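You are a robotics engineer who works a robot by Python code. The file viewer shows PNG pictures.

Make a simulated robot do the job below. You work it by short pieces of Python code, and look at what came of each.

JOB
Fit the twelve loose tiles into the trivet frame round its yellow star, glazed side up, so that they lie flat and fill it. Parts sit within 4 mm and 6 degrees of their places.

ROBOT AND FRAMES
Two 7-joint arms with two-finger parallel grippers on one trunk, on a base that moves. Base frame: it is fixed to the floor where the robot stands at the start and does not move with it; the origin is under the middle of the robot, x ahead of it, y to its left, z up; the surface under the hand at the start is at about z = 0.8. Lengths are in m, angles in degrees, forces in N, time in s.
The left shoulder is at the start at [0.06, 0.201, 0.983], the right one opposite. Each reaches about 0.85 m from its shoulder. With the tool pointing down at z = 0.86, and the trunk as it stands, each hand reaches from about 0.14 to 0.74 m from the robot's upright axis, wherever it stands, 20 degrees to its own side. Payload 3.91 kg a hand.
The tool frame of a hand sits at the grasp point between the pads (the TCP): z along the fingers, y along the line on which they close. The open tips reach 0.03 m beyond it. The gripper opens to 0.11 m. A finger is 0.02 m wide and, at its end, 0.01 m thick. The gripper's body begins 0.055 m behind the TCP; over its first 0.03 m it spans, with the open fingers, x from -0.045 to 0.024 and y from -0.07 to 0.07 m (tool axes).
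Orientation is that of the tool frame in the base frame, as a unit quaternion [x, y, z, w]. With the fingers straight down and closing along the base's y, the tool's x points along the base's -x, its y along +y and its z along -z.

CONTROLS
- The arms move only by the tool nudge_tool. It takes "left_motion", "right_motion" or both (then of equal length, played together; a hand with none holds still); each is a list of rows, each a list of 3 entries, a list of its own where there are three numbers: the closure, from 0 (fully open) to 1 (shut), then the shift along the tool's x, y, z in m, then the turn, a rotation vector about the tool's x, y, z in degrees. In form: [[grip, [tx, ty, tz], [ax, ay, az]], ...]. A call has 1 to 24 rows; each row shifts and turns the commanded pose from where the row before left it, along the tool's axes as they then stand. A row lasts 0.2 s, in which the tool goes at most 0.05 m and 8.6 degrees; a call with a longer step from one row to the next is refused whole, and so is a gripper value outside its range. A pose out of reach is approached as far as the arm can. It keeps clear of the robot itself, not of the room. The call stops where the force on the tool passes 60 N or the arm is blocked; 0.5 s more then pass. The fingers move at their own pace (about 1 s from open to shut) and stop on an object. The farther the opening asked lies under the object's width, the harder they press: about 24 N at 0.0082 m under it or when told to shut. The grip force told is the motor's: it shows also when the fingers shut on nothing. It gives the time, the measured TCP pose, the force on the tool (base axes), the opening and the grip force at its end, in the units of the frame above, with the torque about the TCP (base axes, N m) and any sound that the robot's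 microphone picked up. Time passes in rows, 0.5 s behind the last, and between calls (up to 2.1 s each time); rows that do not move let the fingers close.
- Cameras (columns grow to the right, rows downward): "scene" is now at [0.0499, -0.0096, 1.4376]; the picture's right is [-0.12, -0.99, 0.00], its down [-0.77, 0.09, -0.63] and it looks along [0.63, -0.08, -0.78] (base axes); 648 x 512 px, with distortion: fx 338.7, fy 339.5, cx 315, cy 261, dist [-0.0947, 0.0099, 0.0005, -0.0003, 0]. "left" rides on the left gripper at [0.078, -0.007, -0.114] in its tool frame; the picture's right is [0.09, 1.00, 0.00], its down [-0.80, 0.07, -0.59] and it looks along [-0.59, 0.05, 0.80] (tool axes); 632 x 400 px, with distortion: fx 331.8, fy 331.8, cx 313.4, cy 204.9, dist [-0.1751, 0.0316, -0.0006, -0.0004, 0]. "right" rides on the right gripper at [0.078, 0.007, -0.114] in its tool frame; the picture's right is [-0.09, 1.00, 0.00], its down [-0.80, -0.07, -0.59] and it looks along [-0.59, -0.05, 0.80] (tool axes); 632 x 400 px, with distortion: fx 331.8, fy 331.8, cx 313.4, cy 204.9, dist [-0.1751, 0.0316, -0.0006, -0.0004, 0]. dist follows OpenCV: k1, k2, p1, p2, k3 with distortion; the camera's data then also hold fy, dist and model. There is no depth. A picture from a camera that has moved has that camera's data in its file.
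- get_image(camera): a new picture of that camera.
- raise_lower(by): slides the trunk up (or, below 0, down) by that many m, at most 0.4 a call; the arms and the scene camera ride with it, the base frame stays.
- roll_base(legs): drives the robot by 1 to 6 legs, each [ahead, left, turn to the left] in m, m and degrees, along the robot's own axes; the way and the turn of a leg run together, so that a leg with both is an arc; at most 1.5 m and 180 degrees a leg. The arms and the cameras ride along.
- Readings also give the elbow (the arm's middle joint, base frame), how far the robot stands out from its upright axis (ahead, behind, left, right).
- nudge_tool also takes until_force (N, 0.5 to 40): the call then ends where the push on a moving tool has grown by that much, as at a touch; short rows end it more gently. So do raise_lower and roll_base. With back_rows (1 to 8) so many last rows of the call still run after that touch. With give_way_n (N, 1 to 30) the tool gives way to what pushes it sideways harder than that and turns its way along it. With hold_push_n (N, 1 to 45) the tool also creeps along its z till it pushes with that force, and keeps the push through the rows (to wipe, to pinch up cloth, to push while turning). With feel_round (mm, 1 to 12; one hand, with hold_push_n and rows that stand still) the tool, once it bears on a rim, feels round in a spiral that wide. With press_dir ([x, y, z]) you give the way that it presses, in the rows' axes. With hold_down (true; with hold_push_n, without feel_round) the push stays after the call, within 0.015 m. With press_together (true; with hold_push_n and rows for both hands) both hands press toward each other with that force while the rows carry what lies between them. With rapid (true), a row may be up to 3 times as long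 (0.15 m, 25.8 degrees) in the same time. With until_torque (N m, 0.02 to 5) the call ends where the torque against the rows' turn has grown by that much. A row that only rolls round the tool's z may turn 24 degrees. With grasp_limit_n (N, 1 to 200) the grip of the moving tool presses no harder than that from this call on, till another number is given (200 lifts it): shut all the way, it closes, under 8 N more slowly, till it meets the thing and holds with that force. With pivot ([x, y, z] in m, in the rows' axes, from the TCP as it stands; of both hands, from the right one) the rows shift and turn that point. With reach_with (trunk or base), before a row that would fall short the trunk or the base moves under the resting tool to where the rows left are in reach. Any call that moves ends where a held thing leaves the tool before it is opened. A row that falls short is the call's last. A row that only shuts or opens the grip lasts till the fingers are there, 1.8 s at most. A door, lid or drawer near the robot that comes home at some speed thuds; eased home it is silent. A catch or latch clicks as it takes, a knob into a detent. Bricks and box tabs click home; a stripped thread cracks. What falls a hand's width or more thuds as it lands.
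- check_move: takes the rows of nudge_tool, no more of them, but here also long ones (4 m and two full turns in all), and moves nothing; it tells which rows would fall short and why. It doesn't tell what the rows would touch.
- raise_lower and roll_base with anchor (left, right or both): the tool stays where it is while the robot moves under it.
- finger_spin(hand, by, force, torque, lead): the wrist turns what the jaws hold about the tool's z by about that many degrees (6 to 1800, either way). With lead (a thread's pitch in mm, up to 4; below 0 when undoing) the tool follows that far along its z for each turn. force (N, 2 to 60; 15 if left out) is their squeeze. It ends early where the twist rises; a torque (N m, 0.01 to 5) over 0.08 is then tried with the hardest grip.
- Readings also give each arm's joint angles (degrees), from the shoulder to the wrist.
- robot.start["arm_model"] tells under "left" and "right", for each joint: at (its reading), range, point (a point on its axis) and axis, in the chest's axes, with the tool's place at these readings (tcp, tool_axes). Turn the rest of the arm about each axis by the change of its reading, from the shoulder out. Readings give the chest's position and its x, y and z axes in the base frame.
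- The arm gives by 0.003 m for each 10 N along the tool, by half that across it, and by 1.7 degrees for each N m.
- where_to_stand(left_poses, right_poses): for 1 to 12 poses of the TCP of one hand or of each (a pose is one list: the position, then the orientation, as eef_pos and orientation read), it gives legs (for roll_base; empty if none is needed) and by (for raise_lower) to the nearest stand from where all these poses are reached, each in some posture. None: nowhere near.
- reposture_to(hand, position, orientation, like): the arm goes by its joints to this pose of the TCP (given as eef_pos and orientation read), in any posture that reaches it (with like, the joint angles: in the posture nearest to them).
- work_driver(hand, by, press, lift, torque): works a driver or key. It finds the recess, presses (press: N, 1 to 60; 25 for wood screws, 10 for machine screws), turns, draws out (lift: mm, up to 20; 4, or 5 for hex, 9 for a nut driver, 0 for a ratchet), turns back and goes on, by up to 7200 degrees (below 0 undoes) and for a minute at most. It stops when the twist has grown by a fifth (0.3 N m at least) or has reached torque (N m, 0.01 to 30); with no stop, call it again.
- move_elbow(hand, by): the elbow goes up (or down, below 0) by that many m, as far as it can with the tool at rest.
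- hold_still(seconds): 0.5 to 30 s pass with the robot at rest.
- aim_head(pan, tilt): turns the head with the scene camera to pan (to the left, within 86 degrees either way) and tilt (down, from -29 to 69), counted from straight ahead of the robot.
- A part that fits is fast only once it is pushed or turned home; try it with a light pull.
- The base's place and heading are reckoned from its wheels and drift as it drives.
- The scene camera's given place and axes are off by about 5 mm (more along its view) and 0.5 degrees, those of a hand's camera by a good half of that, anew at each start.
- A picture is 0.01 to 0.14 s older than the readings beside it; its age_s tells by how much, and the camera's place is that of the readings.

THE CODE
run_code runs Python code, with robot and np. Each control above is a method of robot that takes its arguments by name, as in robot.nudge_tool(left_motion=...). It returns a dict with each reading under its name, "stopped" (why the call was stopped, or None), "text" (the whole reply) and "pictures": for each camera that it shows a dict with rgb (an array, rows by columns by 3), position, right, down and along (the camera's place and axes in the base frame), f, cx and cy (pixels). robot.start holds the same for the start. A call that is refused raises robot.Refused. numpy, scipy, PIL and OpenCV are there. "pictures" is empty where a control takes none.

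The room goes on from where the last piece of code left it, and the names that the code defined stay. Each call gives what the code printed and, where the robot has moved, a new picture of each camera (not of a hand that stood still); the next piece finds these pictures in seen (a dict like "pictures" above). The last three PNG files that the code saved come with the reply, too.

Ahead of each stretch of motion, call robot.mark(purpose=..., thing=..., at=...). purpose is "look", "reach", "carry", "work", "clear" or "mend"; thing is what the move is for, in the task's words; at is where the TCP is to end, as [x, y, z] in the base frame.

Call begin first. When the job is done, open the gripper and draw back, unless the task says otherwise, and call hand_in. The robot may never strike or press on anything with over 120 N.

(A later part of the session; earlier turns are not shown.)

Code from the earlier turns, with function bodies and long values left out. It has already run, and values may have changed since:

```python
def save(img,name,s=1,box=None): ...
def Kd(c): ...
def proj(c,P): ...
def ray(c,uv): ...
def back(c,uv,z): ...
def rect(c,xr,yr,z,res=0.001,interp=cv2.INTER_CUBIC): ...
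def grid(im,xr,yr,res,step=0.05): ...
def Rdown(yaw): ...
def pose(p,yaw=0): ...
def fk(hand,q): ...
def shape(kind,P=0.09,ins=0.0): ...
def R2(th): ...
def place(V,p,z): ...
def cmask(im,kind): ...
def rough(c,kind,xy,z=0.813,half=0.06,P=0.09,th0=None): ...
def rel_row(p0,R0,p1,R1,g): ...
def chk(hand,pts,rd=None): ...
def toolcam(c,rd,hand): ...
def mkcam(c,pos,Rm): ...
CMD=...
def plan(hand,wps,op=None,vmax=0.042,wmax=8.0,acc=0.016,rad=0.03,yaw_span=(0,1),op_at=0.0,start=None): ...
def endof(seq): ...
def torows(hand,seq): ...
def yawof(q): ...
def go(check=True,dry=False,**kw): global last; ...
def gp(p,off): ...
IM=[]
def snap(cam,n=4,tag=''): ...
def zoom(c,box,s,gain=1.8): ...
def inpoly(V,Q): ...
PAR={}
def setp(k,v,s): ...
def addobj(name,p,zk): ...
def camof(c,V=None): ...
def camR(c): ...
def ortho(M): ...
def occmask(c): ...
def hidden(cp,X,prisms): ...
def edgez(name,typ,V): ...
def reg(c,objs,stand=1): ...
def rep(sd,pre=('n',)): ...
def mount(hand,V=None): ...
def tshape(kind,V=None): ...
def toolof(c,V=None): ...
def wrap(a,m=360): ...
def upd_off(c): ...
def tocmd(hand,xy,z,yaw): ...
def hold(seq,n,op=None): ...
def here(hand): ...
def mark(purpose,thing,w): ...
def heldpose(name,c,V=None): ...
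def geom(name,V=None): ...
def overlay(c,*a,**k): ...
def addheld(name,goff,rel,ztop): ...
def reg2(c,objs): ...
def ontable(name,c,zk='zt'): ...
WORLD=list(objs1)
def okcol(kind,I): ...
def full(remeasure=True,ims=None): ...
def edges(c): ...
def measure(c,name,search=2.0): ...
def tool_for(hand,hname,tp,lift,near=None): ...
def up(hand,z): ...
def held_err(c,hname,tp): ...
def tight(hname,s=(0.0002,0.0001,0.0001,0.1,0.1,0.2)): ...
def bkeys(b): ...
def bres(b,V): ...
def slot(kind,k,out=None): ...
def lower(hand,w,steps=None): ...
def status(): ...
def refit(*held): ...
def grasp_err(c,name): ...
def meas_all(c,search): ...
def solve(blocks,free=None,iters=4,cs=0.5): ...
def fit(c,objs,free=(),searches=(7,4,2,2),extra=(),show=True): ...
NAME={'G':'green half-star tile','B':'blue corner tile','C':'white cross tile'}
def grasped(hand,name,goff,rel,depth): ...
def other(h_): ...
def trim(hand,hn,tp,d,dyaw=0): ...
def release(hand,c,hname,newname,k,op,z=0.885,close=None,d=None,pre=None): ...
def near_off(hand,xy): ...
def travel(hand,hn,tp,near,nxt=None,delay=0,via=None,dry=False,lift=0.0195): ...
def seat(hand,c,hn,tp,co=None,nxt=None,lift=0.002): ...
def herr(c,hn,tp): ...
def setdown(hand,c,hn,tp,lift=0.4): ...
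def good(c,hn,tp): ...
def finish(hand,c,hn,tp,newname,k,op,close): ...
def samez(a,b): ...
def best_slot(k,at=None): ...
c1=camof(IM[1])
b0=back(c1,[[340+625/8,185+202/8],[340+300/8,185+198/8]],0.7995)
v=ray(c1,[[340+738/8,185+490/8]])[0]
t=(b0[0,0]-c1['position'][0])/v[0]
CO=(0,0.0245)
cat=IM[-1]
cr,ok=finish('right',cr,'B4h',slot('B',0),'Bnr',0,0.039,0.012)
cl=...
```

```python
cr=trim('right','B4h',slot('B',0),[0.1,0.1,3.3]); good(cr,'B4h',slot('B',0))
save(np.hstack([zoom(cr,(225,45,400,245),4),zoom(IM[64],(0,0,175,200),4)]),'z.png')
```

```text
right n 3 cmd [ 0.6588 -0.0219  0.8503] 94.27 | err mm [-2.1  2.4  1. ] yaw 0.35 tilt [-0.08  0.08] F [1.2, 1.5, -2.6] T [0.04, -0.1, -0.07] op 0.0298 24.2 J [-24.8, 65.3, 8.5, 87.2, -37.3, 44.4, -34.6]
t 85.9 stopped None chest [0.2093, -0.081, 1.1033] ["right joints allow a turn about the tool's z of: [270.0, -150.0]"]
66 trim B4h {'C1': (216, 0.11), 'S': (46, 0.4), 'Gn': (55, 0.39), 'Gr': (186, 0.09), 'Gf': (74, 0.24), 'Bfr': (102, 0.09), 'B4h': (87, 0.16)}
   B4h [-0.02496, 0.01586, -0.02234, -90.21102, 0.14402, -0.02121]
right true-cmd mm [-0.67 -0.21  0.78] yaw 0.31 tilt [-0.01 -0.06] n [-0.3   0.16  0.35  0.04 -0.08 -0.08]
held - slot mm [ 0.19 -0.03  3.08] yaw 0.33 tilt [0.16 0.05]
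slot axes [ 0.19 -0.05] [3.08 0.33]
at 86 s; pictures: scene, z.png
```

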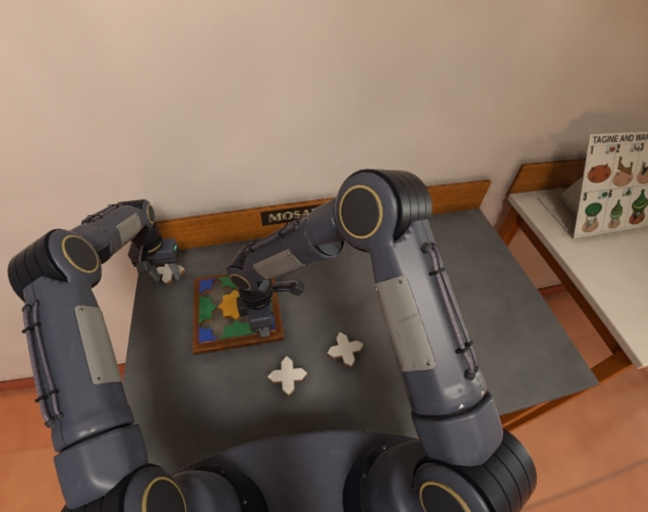

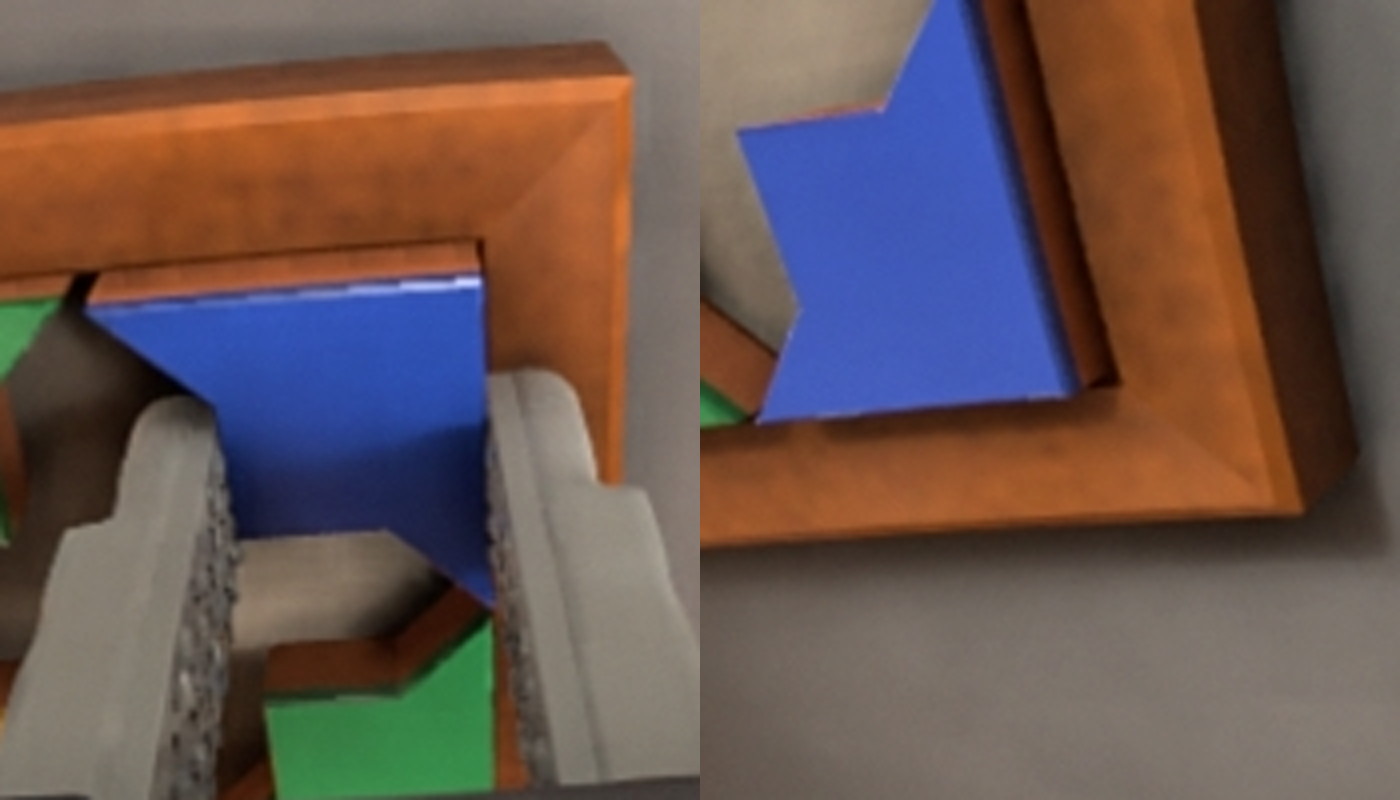

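```python
cr=trim('right','B4h',slot('B',0),[0.7,0.3,-3.0],-0.15); print(good(cr,'B4h',slot('B',0)))
```

```text
right n 3 cmd [ 0.6595 -0.0216  0.8473] 94.12 | err mm [-2.7  2.   3.6] yaw -0.07 tilt [-0.32 -0.01] F [-0.3, -0.2, 3.4] T [-0.02, 0.14, 0.01] op 0.0298 23.8 J [-24.7, 65.6, 8.5, 86.8, -37.0, 44.7, -34.5]
t 86.6 stopped None chest [0.2087, -0.0812, 1.1035] ["right joints allow a turn about the tool's z of: [270.0, -150.0]"]
67 trim B4h {'C1': (213, 0.09), 'S': (41, 0.38), 'Gn': (52, 0.28), 'Gr': (185, 0.08), 'Gf': (76, 0.29), 'Bfr': (99, 0.11), 'B4h': (87, 0.19)}
   B4h [-0.02496, 0.01592, -0.02233, -90.20711, 0.14052, -0.02452]
right true-cmd mm [-1.35 -0.62  3.41] yaw -0.03 tilt [-0.25 -0.08] n [ 1.81 -0.2  -0.08 -0.06  0.05 -0.04]
held - slot mm [-0.16 -0.04  2.79] yaw -0.15 tilt [0.39 0.07]
slot axes [-0.16 -0.03] [ 2.79 -0.15]
True
at 87 s; pictures: scene
```

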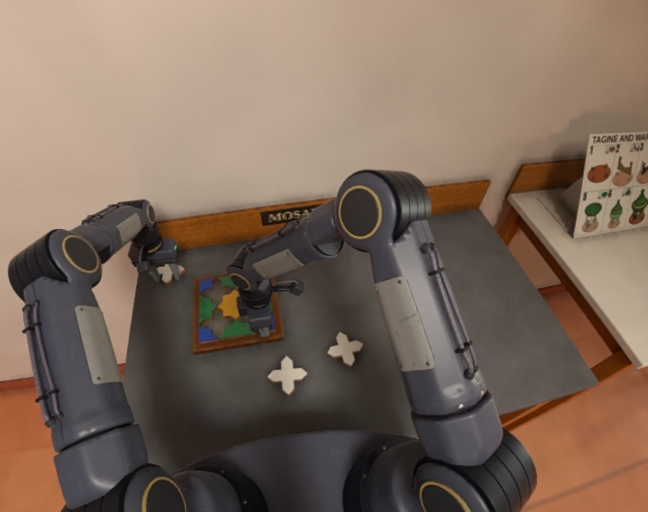

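```python
cr=release('right',cr,'B4h','Bnr',0,0.038,close=0.012,d=[-0.2,0,3.2])
edges(cr)
cl=grasped('left','C4',CO,90,0.0053); samez(cat,cl); save(overlay(cl,(70,0,550,260)),'l.png')
```

```text
left n 7 cmd [0.8454 0.2408 0.8369] -0.67 | err mm [-2.3 -0.2  1. ] yaw 0.21 tilt [-0.34  0.  ] F [-0.3, 0.4, 0.8] T [0.05, 0.03, 0.0] op 0.0248 23.9 J [13.8, 68.0, 2.1, 48.6, -24.6, 61.2, -2.0]
right n 7 cmd [ 0.6593 -0.0216  0.885 ] 94.12 | err mm [-2.4  1.5  1.9] yaw -0.07 tilt [-0.25  0.07] F [0.3, 0.3, 0.5] T [0.0, -0.02, -0.03] op 0.0379 0.1 J [-25.2, 61.1, 9.9, 87.7, -35.5, 48.4, -35.3]
t 89.1 stopped None chest [0.209, -0.0812, 1.1034] ["left joints allow a turn about the tool's z of: [180.0, -190.0]", "right joints allow a turn about the tool's z of: [270.0, -150.0]"]
68 after Bnr {'C1': (160, 0.13), 'S': (46, 0.17), 'Gn': (99, 0.18), 'Gr': (159, 0.11), 'Gf': (98, 0.22), 'Bfr': (96, 0.13), 'Bnr': (112, 0.27)}
   Bnr [0.64424, -0.04685, 4.30173]
right true-cmd mm [-1.39 -0.85  1.77] yaw -0.01 tilt [-0.12 -0.07] n [ 0.54 -0.34 -1.66  0.05  0.04 -0.  ]
Gn err in slot axes mm [-0.64 -0.04] yaw -0.17
Gl err in slot axes mm [-0.75  0.3 ] yaw -0.1
Bfl err in slot axes mm [-0.2  -0.31] yaw -0.14
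Gr err in slot axes mm [-0.88 -0.4 ] yaw -0.14
Gf err in slot axes mm [0.24 0.19] yaw 0.19
Bfr err in slot axes mm [-0.21  0.32] yaw 0.27
Bnl err in slot axes mm [-0.34 -0.57] yaw 0.01
Bnr err in slot axes mm [-0.59  0.58] yaw 0.27
68 C1 0/1:-0.67 1/0:-0.06 2/0:-0.12 3/0:-0.04 4/0:0.01 5/0:0.03 7/0:-0.13 10/1:-0.12 10/2:0.04 12/1:-0.15 12/2:-0.18 13/1:-0.71 13/2:0.10 14/0:0.15 15/1:-0.13 15/2:0.03
68 S 1/0:0.06 8/0:-0.30 12/1:0.26 12/2:-0.03 14/1:0.34 14/2:0.18 15/0:0.11
68 Gn 0/1:-0.60 0/2:-0.35 1/1:-0.17 1/2:0.30 2/0:0.12 3/1:-0.32 3/2:0.03 4/0:-0.09 5/0:-0.08 8/0:0.03
68 Gr 0/0:-0.04 1/0:0.08 2/0:0.19 3/0:-0.08 4/0:-0.01 5/0:0.26 6/1:0.07 6/2:-0.19 7/0:-0.14 8/1:-0.09
68 Gf 2/1:-0.17 2/2:0.65 3/0:-0.22 4/1:0.27 4/2:-0.39 5/1:0.01 5/2:-0.10 6/1:0.37 6/2:-0.09 7/1:0.40 7/2:-0.05 8/0:0.12
68 Bfr 0/0:-0.14 1/1:-0.41 1/2:-0.41 2/0:0.24 3/1:0.25 3/2:1.22 4/1:-0.05 4/2:0.08 5/1:-0.02
68 Bnr 0/1:-0.45 1/0:0.09 2/0:0.08 3/0:-0.34 4/0:0.03 5/0:0.19
69 grasp C4 {'F': (44, 0.09), 'Bfl': (123, 0.13), 'C4h': (63, 0.08)}
   C4h [0.02467, -3e-05, -0.02452, 90.14361, 0.12558, -0.27906]
left true-cmd mm [-2.36 -0.04  1.5 ] yaw 0.46 tilt [-0.28 -0.1 ] n [ 0.33  0.18  1.32 -0.06  0.09  0.13]
at 89 s; pictures: scene, right, left, a.png, l.png
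```

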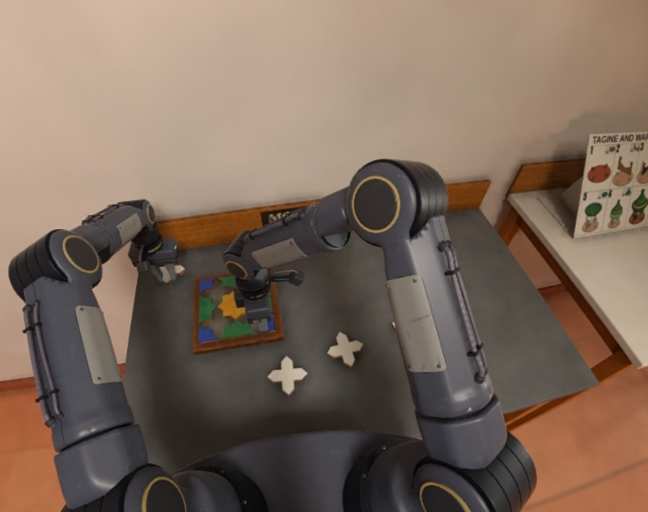

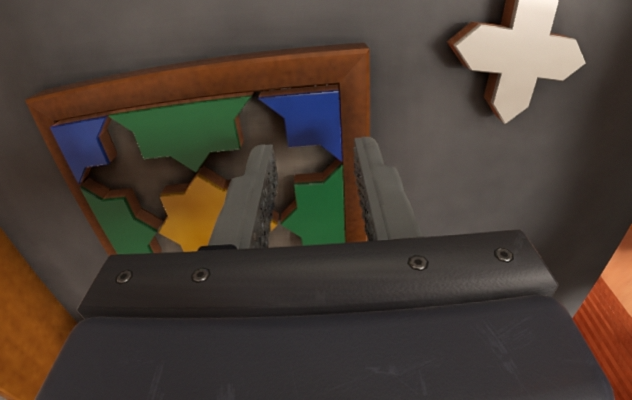

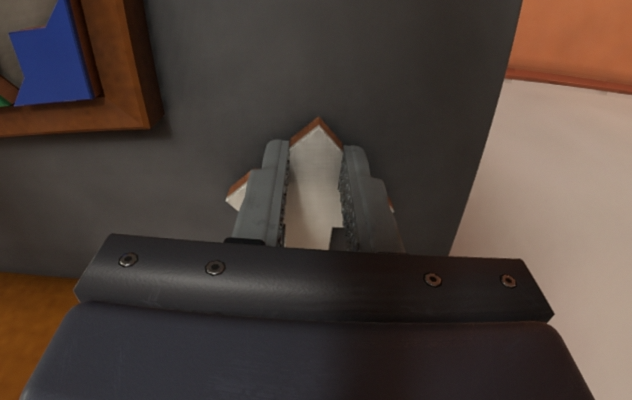

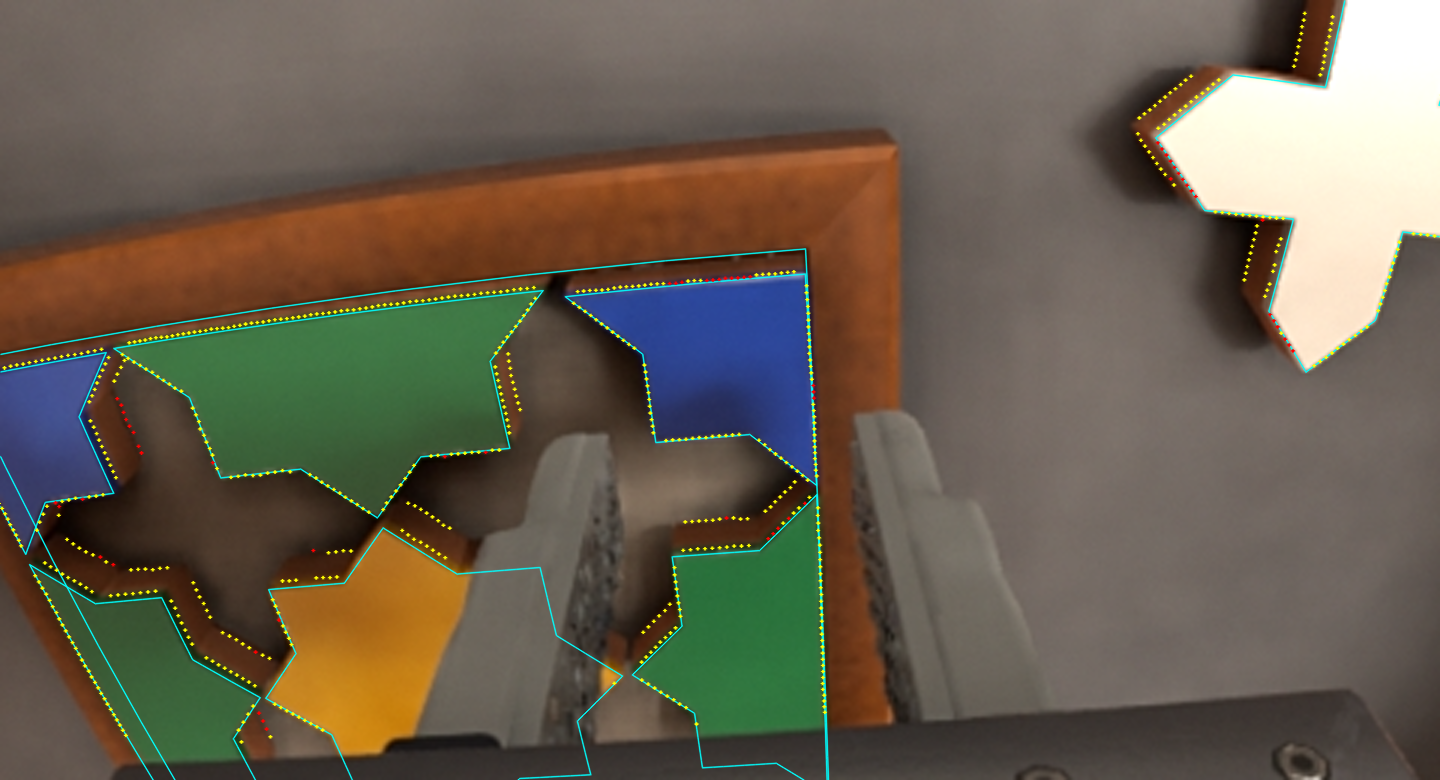

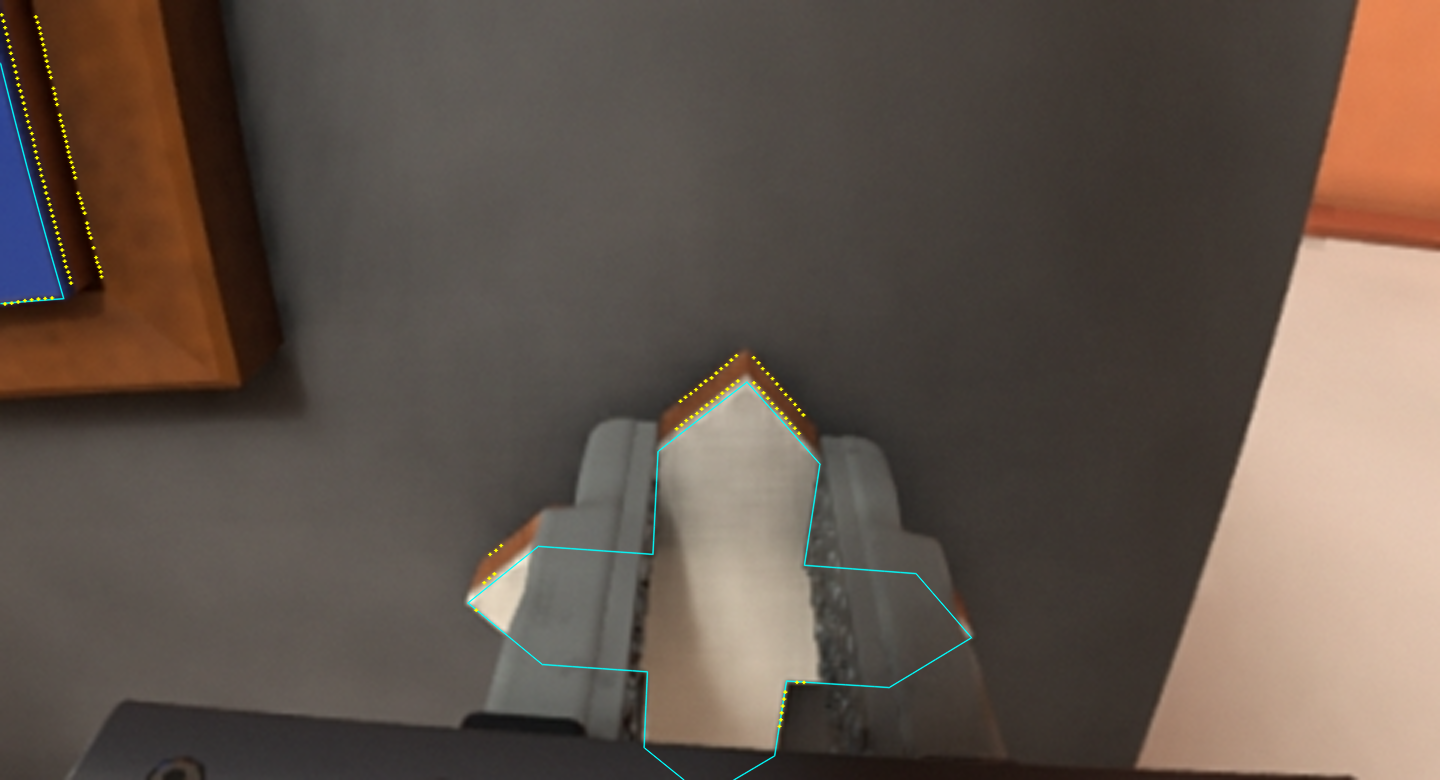

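```python
refit('C4h'); status()
for k in range(4): print(k,best_slot(k))
CF=(0,-0.0245)
tight('C4h',(0.0003,0.0002,0.0005,0.2,0.2,1.0)); hg=PAR['oC4h'].copy()
cl,cr=travel('left','C4h',best_slot(2)[0],4,('C2',(0.0245,0),0,8,0.045),delay=2,lift=0.0195)
print((PAR['oC4h']-hg)*[1e3,1e3,1e3,1,1,1]); edges(cl)
save(np.vstack([zoom(IM[69],(210,105,420,255),5,1.4),zoom(cl,(210,105,420,255),5,1.4)]),'z.png')
```

```text
{'P': [89.73], 'ins': [0.57, 0.57], 'fr': [90.59, 8.69], 'zs': [825.76], 'zt': [813.78], 'th': [12.88]}
C4h [ 24.64  -0.04 -24.46  90.14   0.11  -0.31]
Gn err in slot axes mm [-0.72 -0.04] yaw -0.18
Gl err in slot axes mm [-0.81  0.29] yaw -0.1
Bfl err in slot axes mm [-0.27 -0.36] yaw -0.19
Gr err in slot axes mm [-0.86 -0.45] yaw -0.09
Gf err in slot axes mm [0.17 0.22] yaw 0.17
Bfr err in slot axes mm [-0.14  0.24] yaw 0.29
Bnl err in slot axes mm [-0.43 -0.65] yaw 0.01
Bnr err in slot axes mm [-0.63  0.52] yaw 0.31
0 (array([0.6863, 0.0007, 3.8945]), np.float64(0.670630896593446), 32)
1 (array([ 0.776 ,  0.0066, 94.2256]), np.float64(0.6402049317907954), 32)
2 (array([  0.7697,   0.0967, 183.7505]), np.float64(0.897196880114323), 32)
3 (array([  0.6799,   0.0903, 274.0789]), np.float64(1.3179528491059522), 32)
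left n 13 cmd [0.7458 0.0967 0.8684] 3.5 | err mm [-1.2 -0.6  2.4] yaw 0.05 tilt [-0.12  0.11] F [0.4, -0.5, -0.7] T [0.0, 0.01, 0.02] op 0.0248 24.3 J [-1.8, 53.6, -0.2, 85.0, -28.6, 45.6, 25.8]
right n 13 cmd [ 0.6083 -0.2044  0.8655] 7.73 | err mm [-3.3  2.   1. ] yaw 0.29 tilt [-0.35  0.09] F [-0.6, -0.3, -0.1] T [0.0, -0.01, -0.01] op 0.0449 0.1 J [-23.9, 46.8, -16.2, 115.1, -18.4, 24.9, 21.4]
t 92.7 stopped None chest [0.2072, -0.0826, 1.1038] ["left joints allow a turn about the tool's z of: [220.0, -200.0]", "right joints allow a turn about the tool's z of: [220.0, -230.0]"]
70 hover slot C4h {'S': (208, 0.13), 'Gl': (183, 0.12), 'Gr': (215, 0.09), 'Gf': (52, 0.14), 'Bfr': (94, 0.17), 'Bnl': (22, 0.29), 'C4h': (62, 0.08)}
   C4h [0.02458, -1e-05, -0.0244, 90.13136, 0.12417, -0.48839]
left true-cmd mm [-1.06 -1.19  1.39] yaw 0.0 tilt [0.03 0.26] n [-0.76 -1.03 -0.7   0.11 -0.08  0.03]
held - slot mm [-0.42  0.46 19.66] yaw -0.12 tilt [-0.51 -0.41]
71 hover C2 {'C1': (166, 0.1), 'C2': (189, 0.09), 'C3': (145, 0.16), 'S': (47, 0.16), 'Gn': (32, 0.1), 'Bnr': (42, 0.18)}
   C2 [0.58255, -0.20718, 7.86982]
right true-cmd mm [-2.43  0.6   1.38] yaw 0.32 tilt [-0.46  0.01] n [ 0.37  0.86  0.56 -0.07  0.05  0.01]
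[-0.057   0.0376  0.0668 -0.0092  0.0181 -0.1808]
70 S 0/0:-0.02 1/0:-0.05 2/0:0.24 4/0:-0.03 5/1:-0.20 5/2:-0.23 7/1:0.17 8/1:-0.18 8/2:-0.06 9/0:0.12 10/1:0.21 10/2:-0.21 11/0:-0.12 12/0:-0.24 13/0:0.03 14/0:-0.24 15/0:0.01
70 Gl 0/1:-0.11 0/2:-0.18 1/1:-0.02 1/2:0.20 2/1:-0.37 3/1:-0.05 3/2:-0.08 4/0:-0.02 8/0:-0.06
70 Gr 1/0:0.13 2/1:-0.44 2/2:0.07 4/1:0.01 4/2:0.35 5/1:-0.21 5/2:0.16 6/1:0.01 6/2:0.19 7/1:-0.04 7/2:0.05 8/0:-0.01
70 Gf 3/1:-0.48 4/1:0.02 4/2:-0.05 5/1:0.07 5/2:1.02 6/0:-0.14 7/1:-0.10 7/2:0.14
70 Bfr 0/0:-0.17 1/1:0.01 1/2:1.48 2/1:-0.85 2/2:0.49 3/1:0.18 3/2:1.14 4/1:-0.04 4/2:-0.03 5/0:0.14
70 Bnl 4/1:-0.87 4/2:-0.25 5/0:-0.03
70 C4h 4/1:-0.06 4/2:0.21 5/1:-0.01 5/2:0.10 8/1:0.05 8/2:0.11 14/0:0.02 15/0:0.01
at 93 s; pictures: scene, right, left, c.png, n.png, z.png
```

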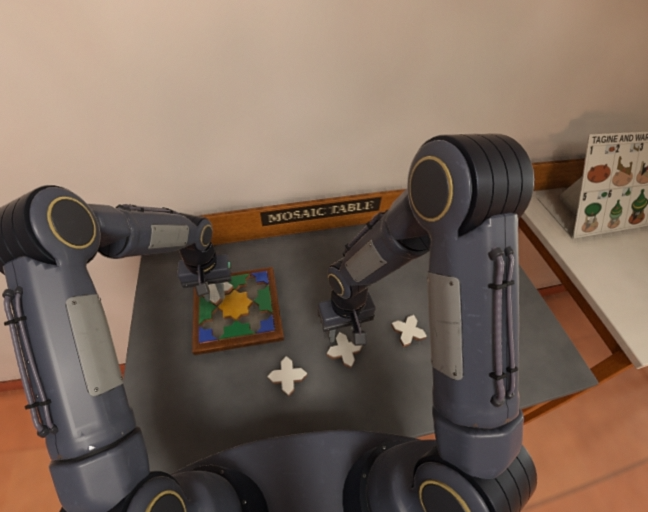

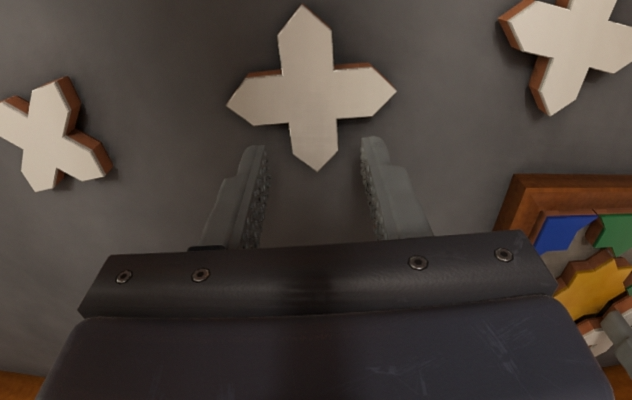

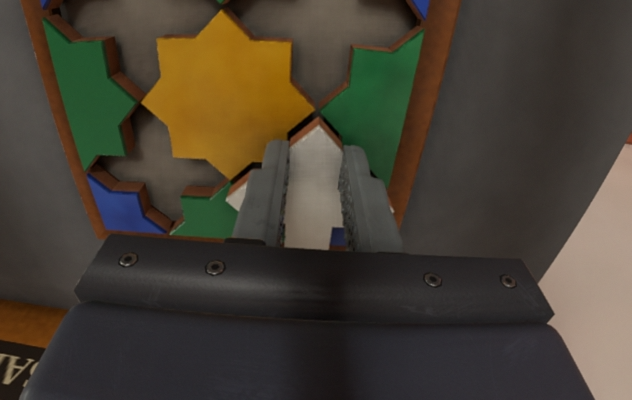

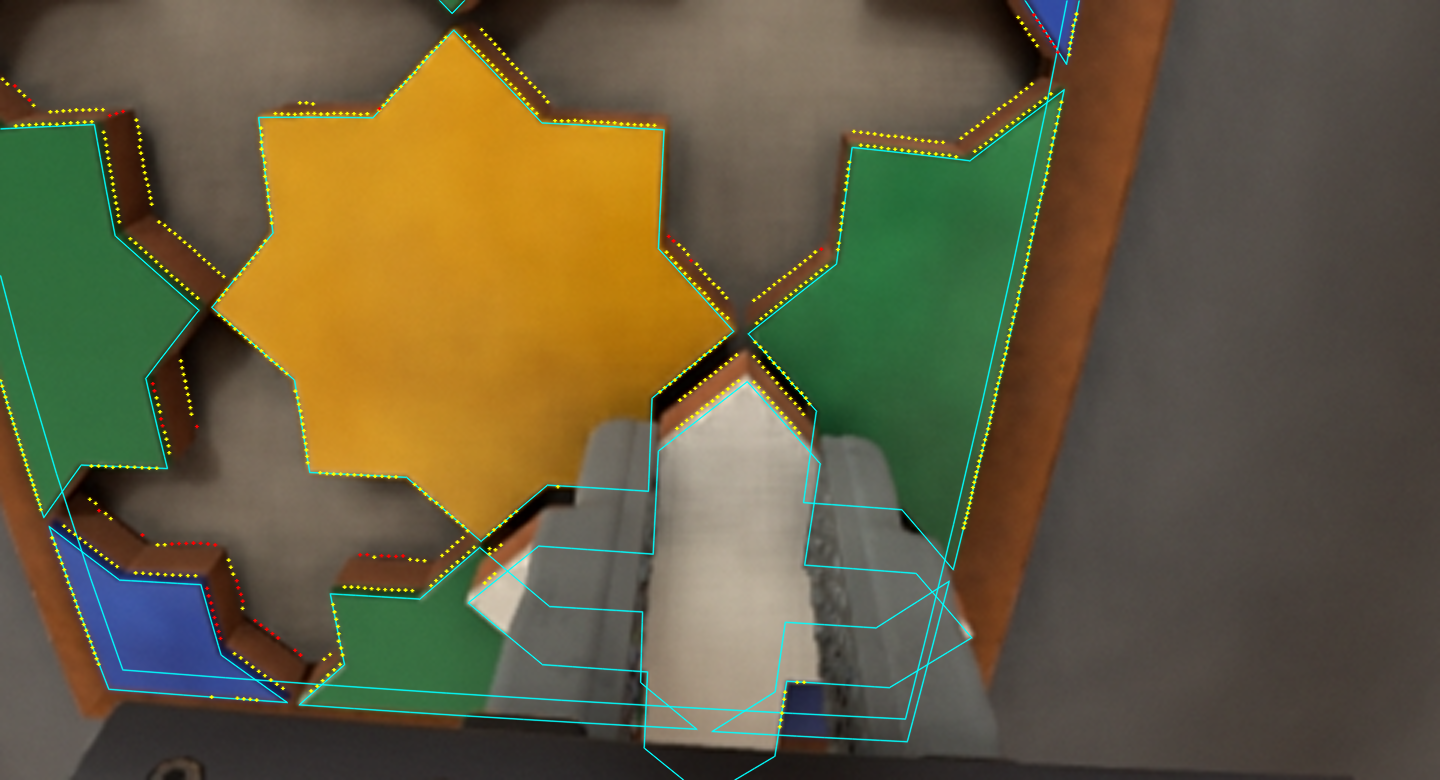

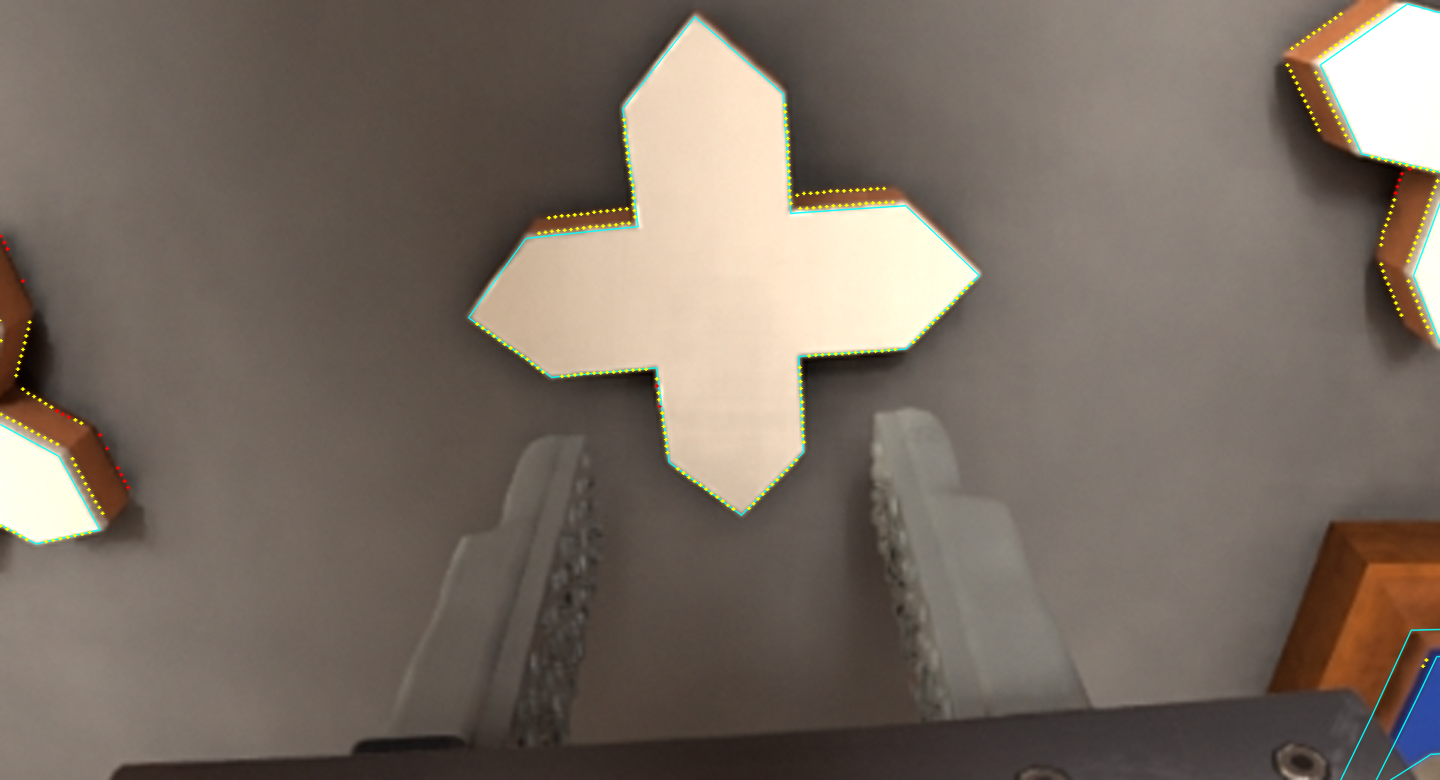

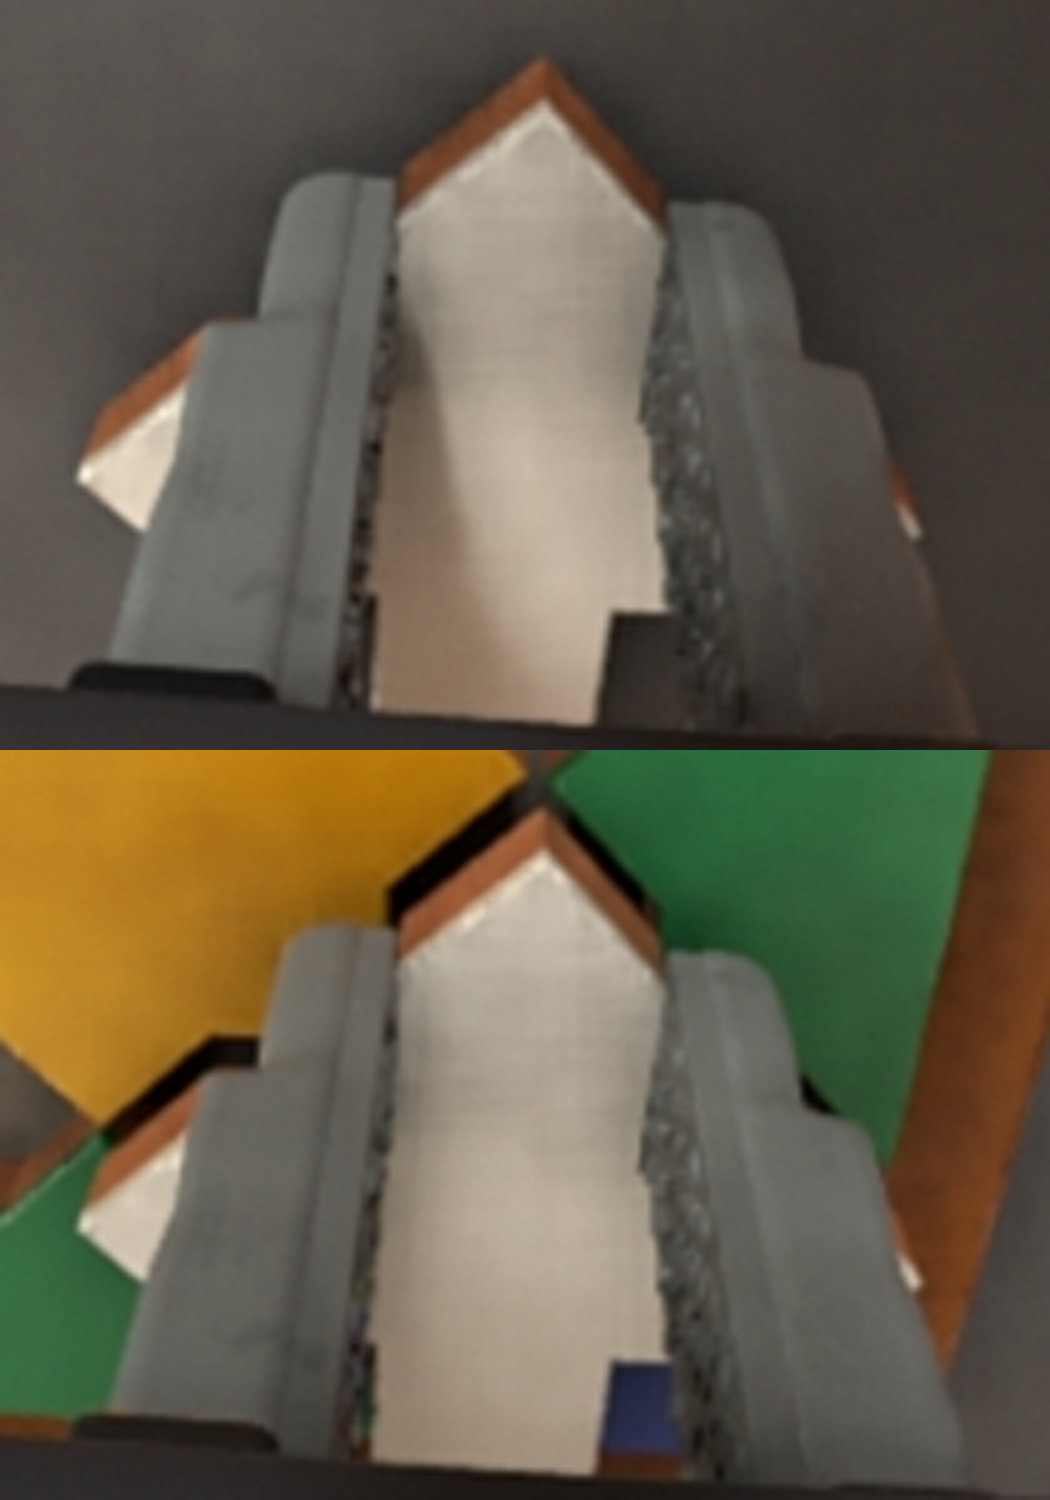

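```python
def gapnow(c,hn,k):
    p,R=heldpose(hn,c); y=np.degrees(np.arctan2(R[1,0],R[0,0])); g=best_slot(k,np.array([p[0],p[1],y])); print('least gap mm',round(g,2)); return g
def align(hand,c,hn,k,co=None,nxt=None):
    refit(hn); upd_off(c); tp=best_slot(k)[0]; held_err(c,hn,tp)
    w=tool_for(hand,hn,tp,0.016); o=other(hand)
    kw={hand:hold([(np.array([w[0],w[1],(w[2]+CMD[hand]['p'][2])/2]),w[3],CMD[hand]['op']),(np.array(w[:3]),w[3],CMD[hand]['op'])],3)}
    if nxt:
        upd_off(co); nm,goff,rel,depth=nxt; y=CMD[o]['yaw']; y+=wrap(PAR['o'+nm][2]-rel-y)
        kw[o]=hold(plan(o,[tocmd(o,gp(PAR['o'+nm],goff),PAR['zt'][0]-depth+0.03-0.0004,y)],acc=0.007),2)
    mark('carry',NAME['C'],w); go(**kw)
    c=snap(hand,2,'align '+hn); fit(c,WORLD+[hn],[hn]); held_err(c,hn,tp)
    if nxt: co=snap(o,2,'at '+nm); fit(co,WORLD,[nm]); grasp_err(co,nm)
    return c,co,gapnow(c,hn,k)
def insert(hand,c,hn,k,clear=0.9):
    tp=best_slot(k)[0]; e=herr(c,hn,tp); depth=(PAR['o'+hn][2]+0.03)*1e3
    w=CMD[hand]['p']+np.array([-0.6*e[0],-0.6*e[1],depth+clear-e[2]])*1e-3; z0=CMD[hand]['p'][2]
    s=[(np.array([w[0],w[1],z]),CMD[hand]['yaw']-0.6*e[3],CMD[hand]['op']) for z in z0+(w[2]-z0)*np.array([0.1,0.22,0.36,0.54,0.73,0.89,1])]
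    mark('carry',NAME['C'],w); go(until_force=3,**{hand:hold(s,2)})
    c=snap(hand,2,'in '+hn); fit(c,WORLD+[hn],[hn],searches=(5,3,1.5,1.5)); held_err(c,hn,tp); gapnow(c,hn,k); save(overlay(c,(70,0,550,260)),'s.png'); return c
cl,cat,g=align('left',cl,'C4h',2,cr,('C2',(0.0245,0),0,0.0046))
if g>0.25: cl=insert('left',cl,'C4h',2)
```

```text
{'P': [89.72], 'ins': [0.56, 0.58], 'fr': [90.62, 8.68], 'zs': [825.74], 'zt': [813.77], 'th': [12.9]}
C4h [ 24.61  -0.03 -24.43  90.13   0.11  -0.38]
left true-cmd mm [-1.05 -1.16  1.4 ] yaw -0.01 tilt [0.02 0.24] n [-0.73 -0.97 -0.67  0.1  -0.07  0.03]
held - slot mm [-0.41  0.43 19.65] yaw -0.12 tilt [-0.4  -0.37]
right true-cmd mm [-2.43  0.6   1.33] yaw 0.32 tilt [-0.45  0.02] n [ 0.36  0.84  0.51 -0.07  0.04  0.02]
left n 6 cmd [0.7462 0.0963 0.8648] 3.62 | err mm [-1.  -0.7  0.5] yaw 0.28 tilt [-0.23 -0.01] F [0.0, 0.0, -1.0] T [0.03, 0.0, 0.01] op 0.0248 25.2 J [-1.7, 54.0, -0.4, 85.0, -28.5, 45.3, 26.2]
right n 6 cmd [ 0.6092 -0.2044  0.8374] 7.55 | err mm [-1.7  2.3  1.3] yaw 0.02 tilt [-0.12  0.11] F [0.1, -0.2, 0.0] T [0.01, 0.02, -0.01] op 0.0449 0.1 J [-23.0, 51.6, -16.8, 114.2, -18.5, 20.6, 22.2]
t 94.0 stopped None chest [0.2072, -0.0826, 1.1038] ["left joints allow a turn about the tool's z of: [220.0, -200.0]", "right joints allow a turn about the tool's z of: [220.0, -240.0]"]
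72 align C4h {'S': (211, 0.11), 'Gl': (184, 0.13), 'Gr': (218, 0.1), 'Gf': (52, 0.11), 'Bfr': (87, 0.15), 'Bnl': (25, 0.16), 'C4h': (60, 0.07)}
   C4h [0.0246, -2e-05, -0.02442, 90.14367, 0.11291, -0.41379]
left true-cmd mm [-1.49 -0.71  1.98] yaw 0.36 tilt [-0.06  0.21] n [ 0.33 -0.59 -0.11  0.01 -0.1   0.  ]
held - slot mm [-0.48  0.71 16.57] yaw 0.38 tilt [-0.34 -0.35]
73 at C2 {'C1': (157, 0.14), 'C2': (200, 0.1), 'C3': (110, 0.29), 'S': (27, 0.2), 'Bnr': (55, 0.13)}
   C2 [0.58251, -0.20718, 7.8771]
right true-cmd mm [-1.89  0.56  1.91] yaw 0.01 tilt [-0.14 -0.07] n [ 0.12  0.22  0.81 -0.04 -0.02 -0.03]
tcp in tile mm [25.05 -0.11] yaw -0.32 depth 4.43
least gap mm 0.39
left n 9 cmd [0.7465 0.0959 0.8547] 3.4 | err mm [-1.4  1.2  2.6] yaw 0.04 tilt [-0.12  0.11] F [0.3, -0.6, -0.8] T [-0.01, 0.01, 0.0] op 0.0248 23.8 J [-1.3, 55.1, -0.5, 84.7, -28.7, 44.5, 25.7]
t 96.2 stopped stopped in row 8 (left hand): the force on the tool changed by as much as was asked; the commanded pose now lies on the row's line, as far along as the tool got chest [0.2072, -0.0826, 1.1038] ["left joints allow a turn about the tool's z of: [220.0, -200.0]", "stopped in row 8 (left hand): the force on the tool changed by as much as was asked; the commanded pose now lies on the row's line, as far along as the tool got"]
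74 in C4h {'S': (243, 0.19), 'Gl': (202, 0.17), 'Gr': (226, 0.08), 'Gf': (44, 0.13), 'Bfr': (62, 0.15), 'Bnl': (25, 0.34), 'C4h': (30, 0.1)}
   C4h [0.02472, -2e-05, -0.02443, 90.17832, 0.09868, -0.30047]
left true-cmd mm [-1.4   0.57  3.22] yaw 0.08 tilt [-0.12  0.1 ] n [ 0.31 -1.15  0.14  0.   -0.02 -0.08]
held - slot mm [0.   1.31 7.68] yaw -0.09 tilt [-0.18 -0.22]
least gap mm 0.08
at 96 s; pictures: scene, right, left, s.png
```

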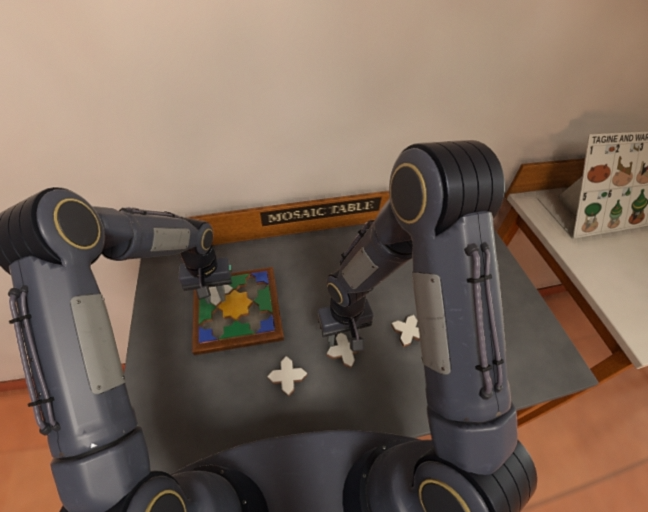

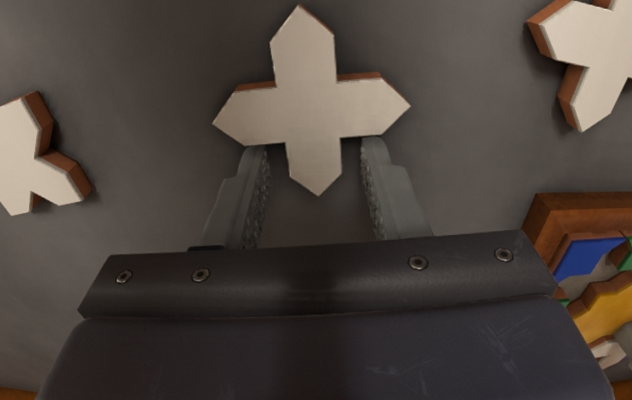

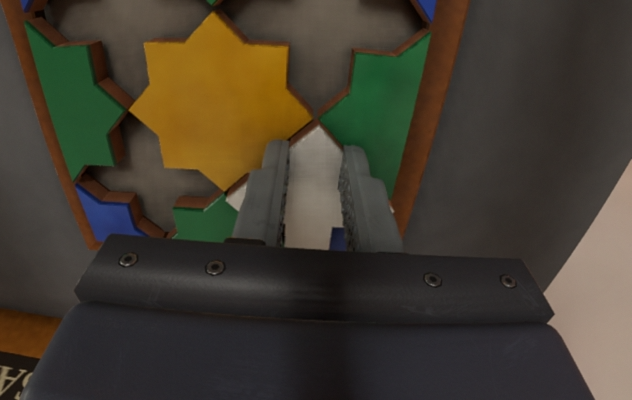

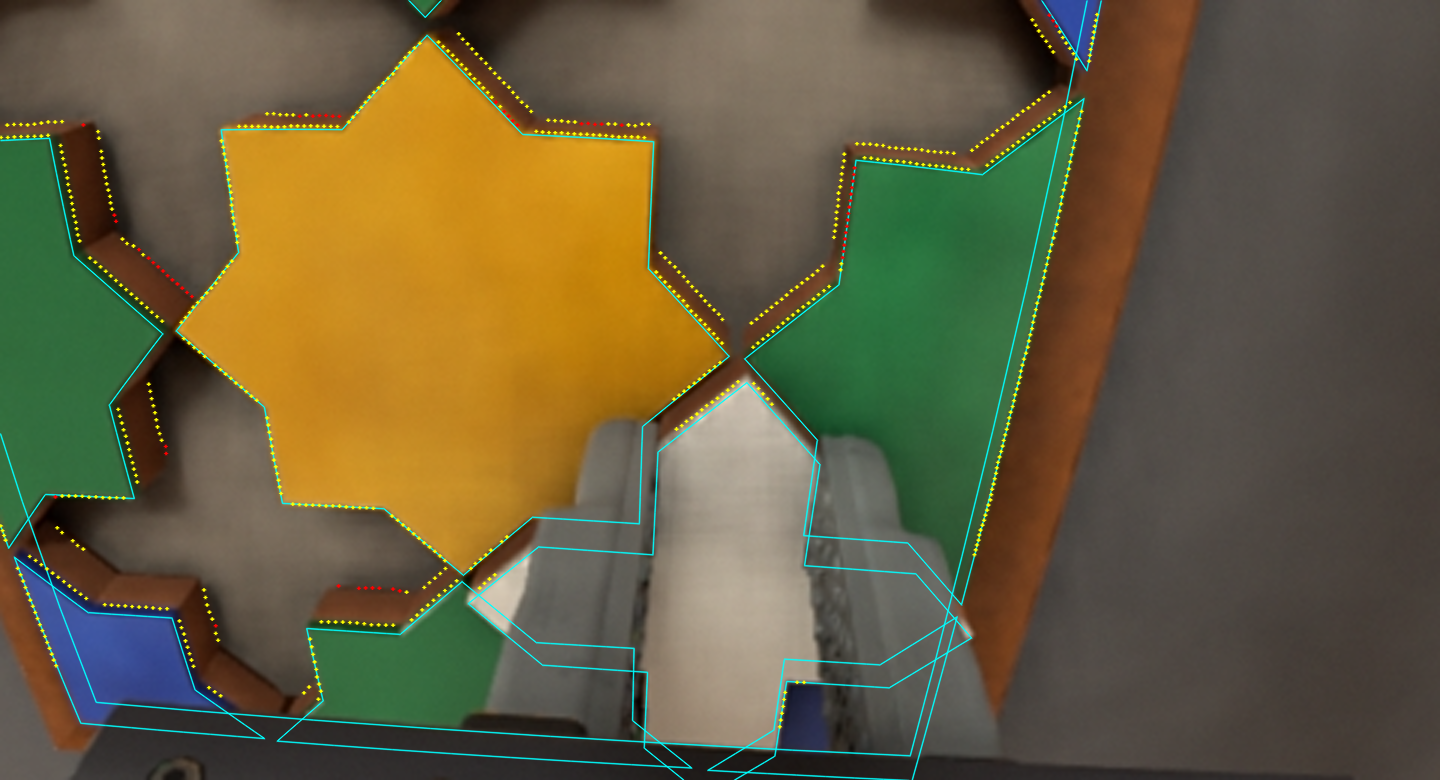

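```python
CMD['left']['p']=CMD['left']['p']+np.array([0,0,0.0013]); IM[74]['cmd']=None
cl=release('left',cl,'C4h','Cfl',2,0.033,close=0.012,d=[0,-0.8,0.3]); edges(cl)
cr=grasped('right','C2',(0.0245,0),0,0.0045); samez(cat,cr); save(overlay(cr,(70,0,550,260)),'r.png')
save(zoom(cl,(170,80,450,260),5,1.4),'z.png')
```

```text
left n 6 cmd [0.7465 0.0951 0.885 ] 3.4 | err mm [-1.3 -0.5  1.3] yaw 0.04 tilt [-0.35  0.1 ] F [0.3, 0.3, -0.5] T [-0.02, 0.01, 0.0] op 0.0325 0.1 J [-2.3, 51.7, 0.1, 85.0, -27.7, 47.8, 25.3]
right n 6 cmd [ 0.6092 -0.2044  0.8374] 7.55 | err mm [-1.6  1.4  1.4] yaw 0.02 tilt [-0.24  0.1 ] F [0.3, 0.0, 0.3] T [-0.02, 0.01, 0.0] op 0.0244 23.9 J [-23.1, 51.5, -16.8, 114.1, -18.5, 20.8, 22.2]
t 98.3 stopped None chest [0.2071, -0.0825, 1.1038] ["left joints allow a turn about the tool's z of: [220.0, -200.0]", "right joints allow a turn about the tool's z of: [220.0, -240.0]"]
75 after Cfl {'S': (149, 0.14), 'Gl': (160, 0.13), 'Bfl': (17, 0.06), 'Gr': (189, 0.12), 'Gf': (74, 0.09), 'Bfr': (116, 0.13), 'Bnl': (14, 0.19), 'Cfl': (60, 0.12)}
   Cfl [0.76901, 0.09693, 94.07256]
left true-cmd mm [-1.44 -0.08  1.97] yaw 0.07 tilt [-0.1  0.1] n [-0.18 -1.27  0.68 -0.02 -0.07 -0.06]
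Gn err in slot axes mm [-0.75 -0.04] yaw -0.18
Gl err in slot axes mm [-0.85  0.29] yaw -0.1
Bfl err in slot axes mm [-0.3 -0.4] yaw -0.19
Gr err in slot axes mm [-0.9  -0.44] yaw -0.1
Gf err in slot axes mm [0.15 0.23] yaw 0.17
Bfr err in slot axes mm [-0.2   0.25] yaw 0.31
Bnl err in slot axes mm [-0.41 -0.77] yaw 0.11
Bnr err in slot axes mm [-0.68  0.5 ] yaw 0.22
Cfl err in slot axes mm [ 0.65 -0.61] yaw 0.04
75 S 0/0:-0.03 5/1:-0.28 5/2:-0.51 7/1:0.08 8/1:-0.10 8/2:-0.01 9/0:0.04 10/1:0.13 10/2:-2.18 11/0:-0.11 12/0:0.21 13/0:-0.00 14/0:-0.05 15/0:-0.01
75 Gl 0/1:-0.11 0/2:-0.07 1/1:-0.02 1/2:0.38 3/1:-0.17 3/2:-0.21 4/0:1.06 6/0:-0.52 8/0:0.06
75 Bfl 5/0:-0.06
75 Gr 1/0:0.17 2/1:-0.60 2/2:-0.16 4/1:-0.02 4/2:0.08 5/1:-0.40 5/2:0.06 6/1:-0.10 6/2:0.24 7/1:-0.09 7/2:-0.05 8/0:-0.11
75 Gf 4/1:-0.03 4/2:0.11 5/1:0.04 5/2:0.40 6/0:-0.12 7/1:-0.17 7/2:0.34 8/0:-0.02
75 Bfr 0/0:-0.02 1/1:-0.04 1/2:1.27 2/1:-0.82 2/2:0.11 3/1:0.17 3/2:0.68 4/1:-0.04 4/2:-0.02 5/0:0.12
75 Bnl 4/1:-0.56 4/2:0.14 5/0:-0.15
75 Cfl 3/0:-0.15 6/0:-0.20 10/0:-0.11 11/0:-0.16 12/0:0.00 13/0:0.08 14/0:-0.14 15/0:-0.01
76 grasp C2 {'C1': (159, 0.13), 'C3': (106, 0.24), 'S': (26, 0.22), 'Bnr': (55, 0.11), 'C2h': (167, 0.1)}
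   C2h [-0.02493, -0.00029, -0.02629, 0.54053, 0.06595, -0.2222]
right true-cmd mm [-2.13  1.05  2.52] yaw 0.01 tilt [-0.26 -0.1 ] n [ 0.92  0.47 -0.92 -0.    0.06 -0.02]
at 98 s; pictures: scene, right, left, a.png, r.png, z.png
```

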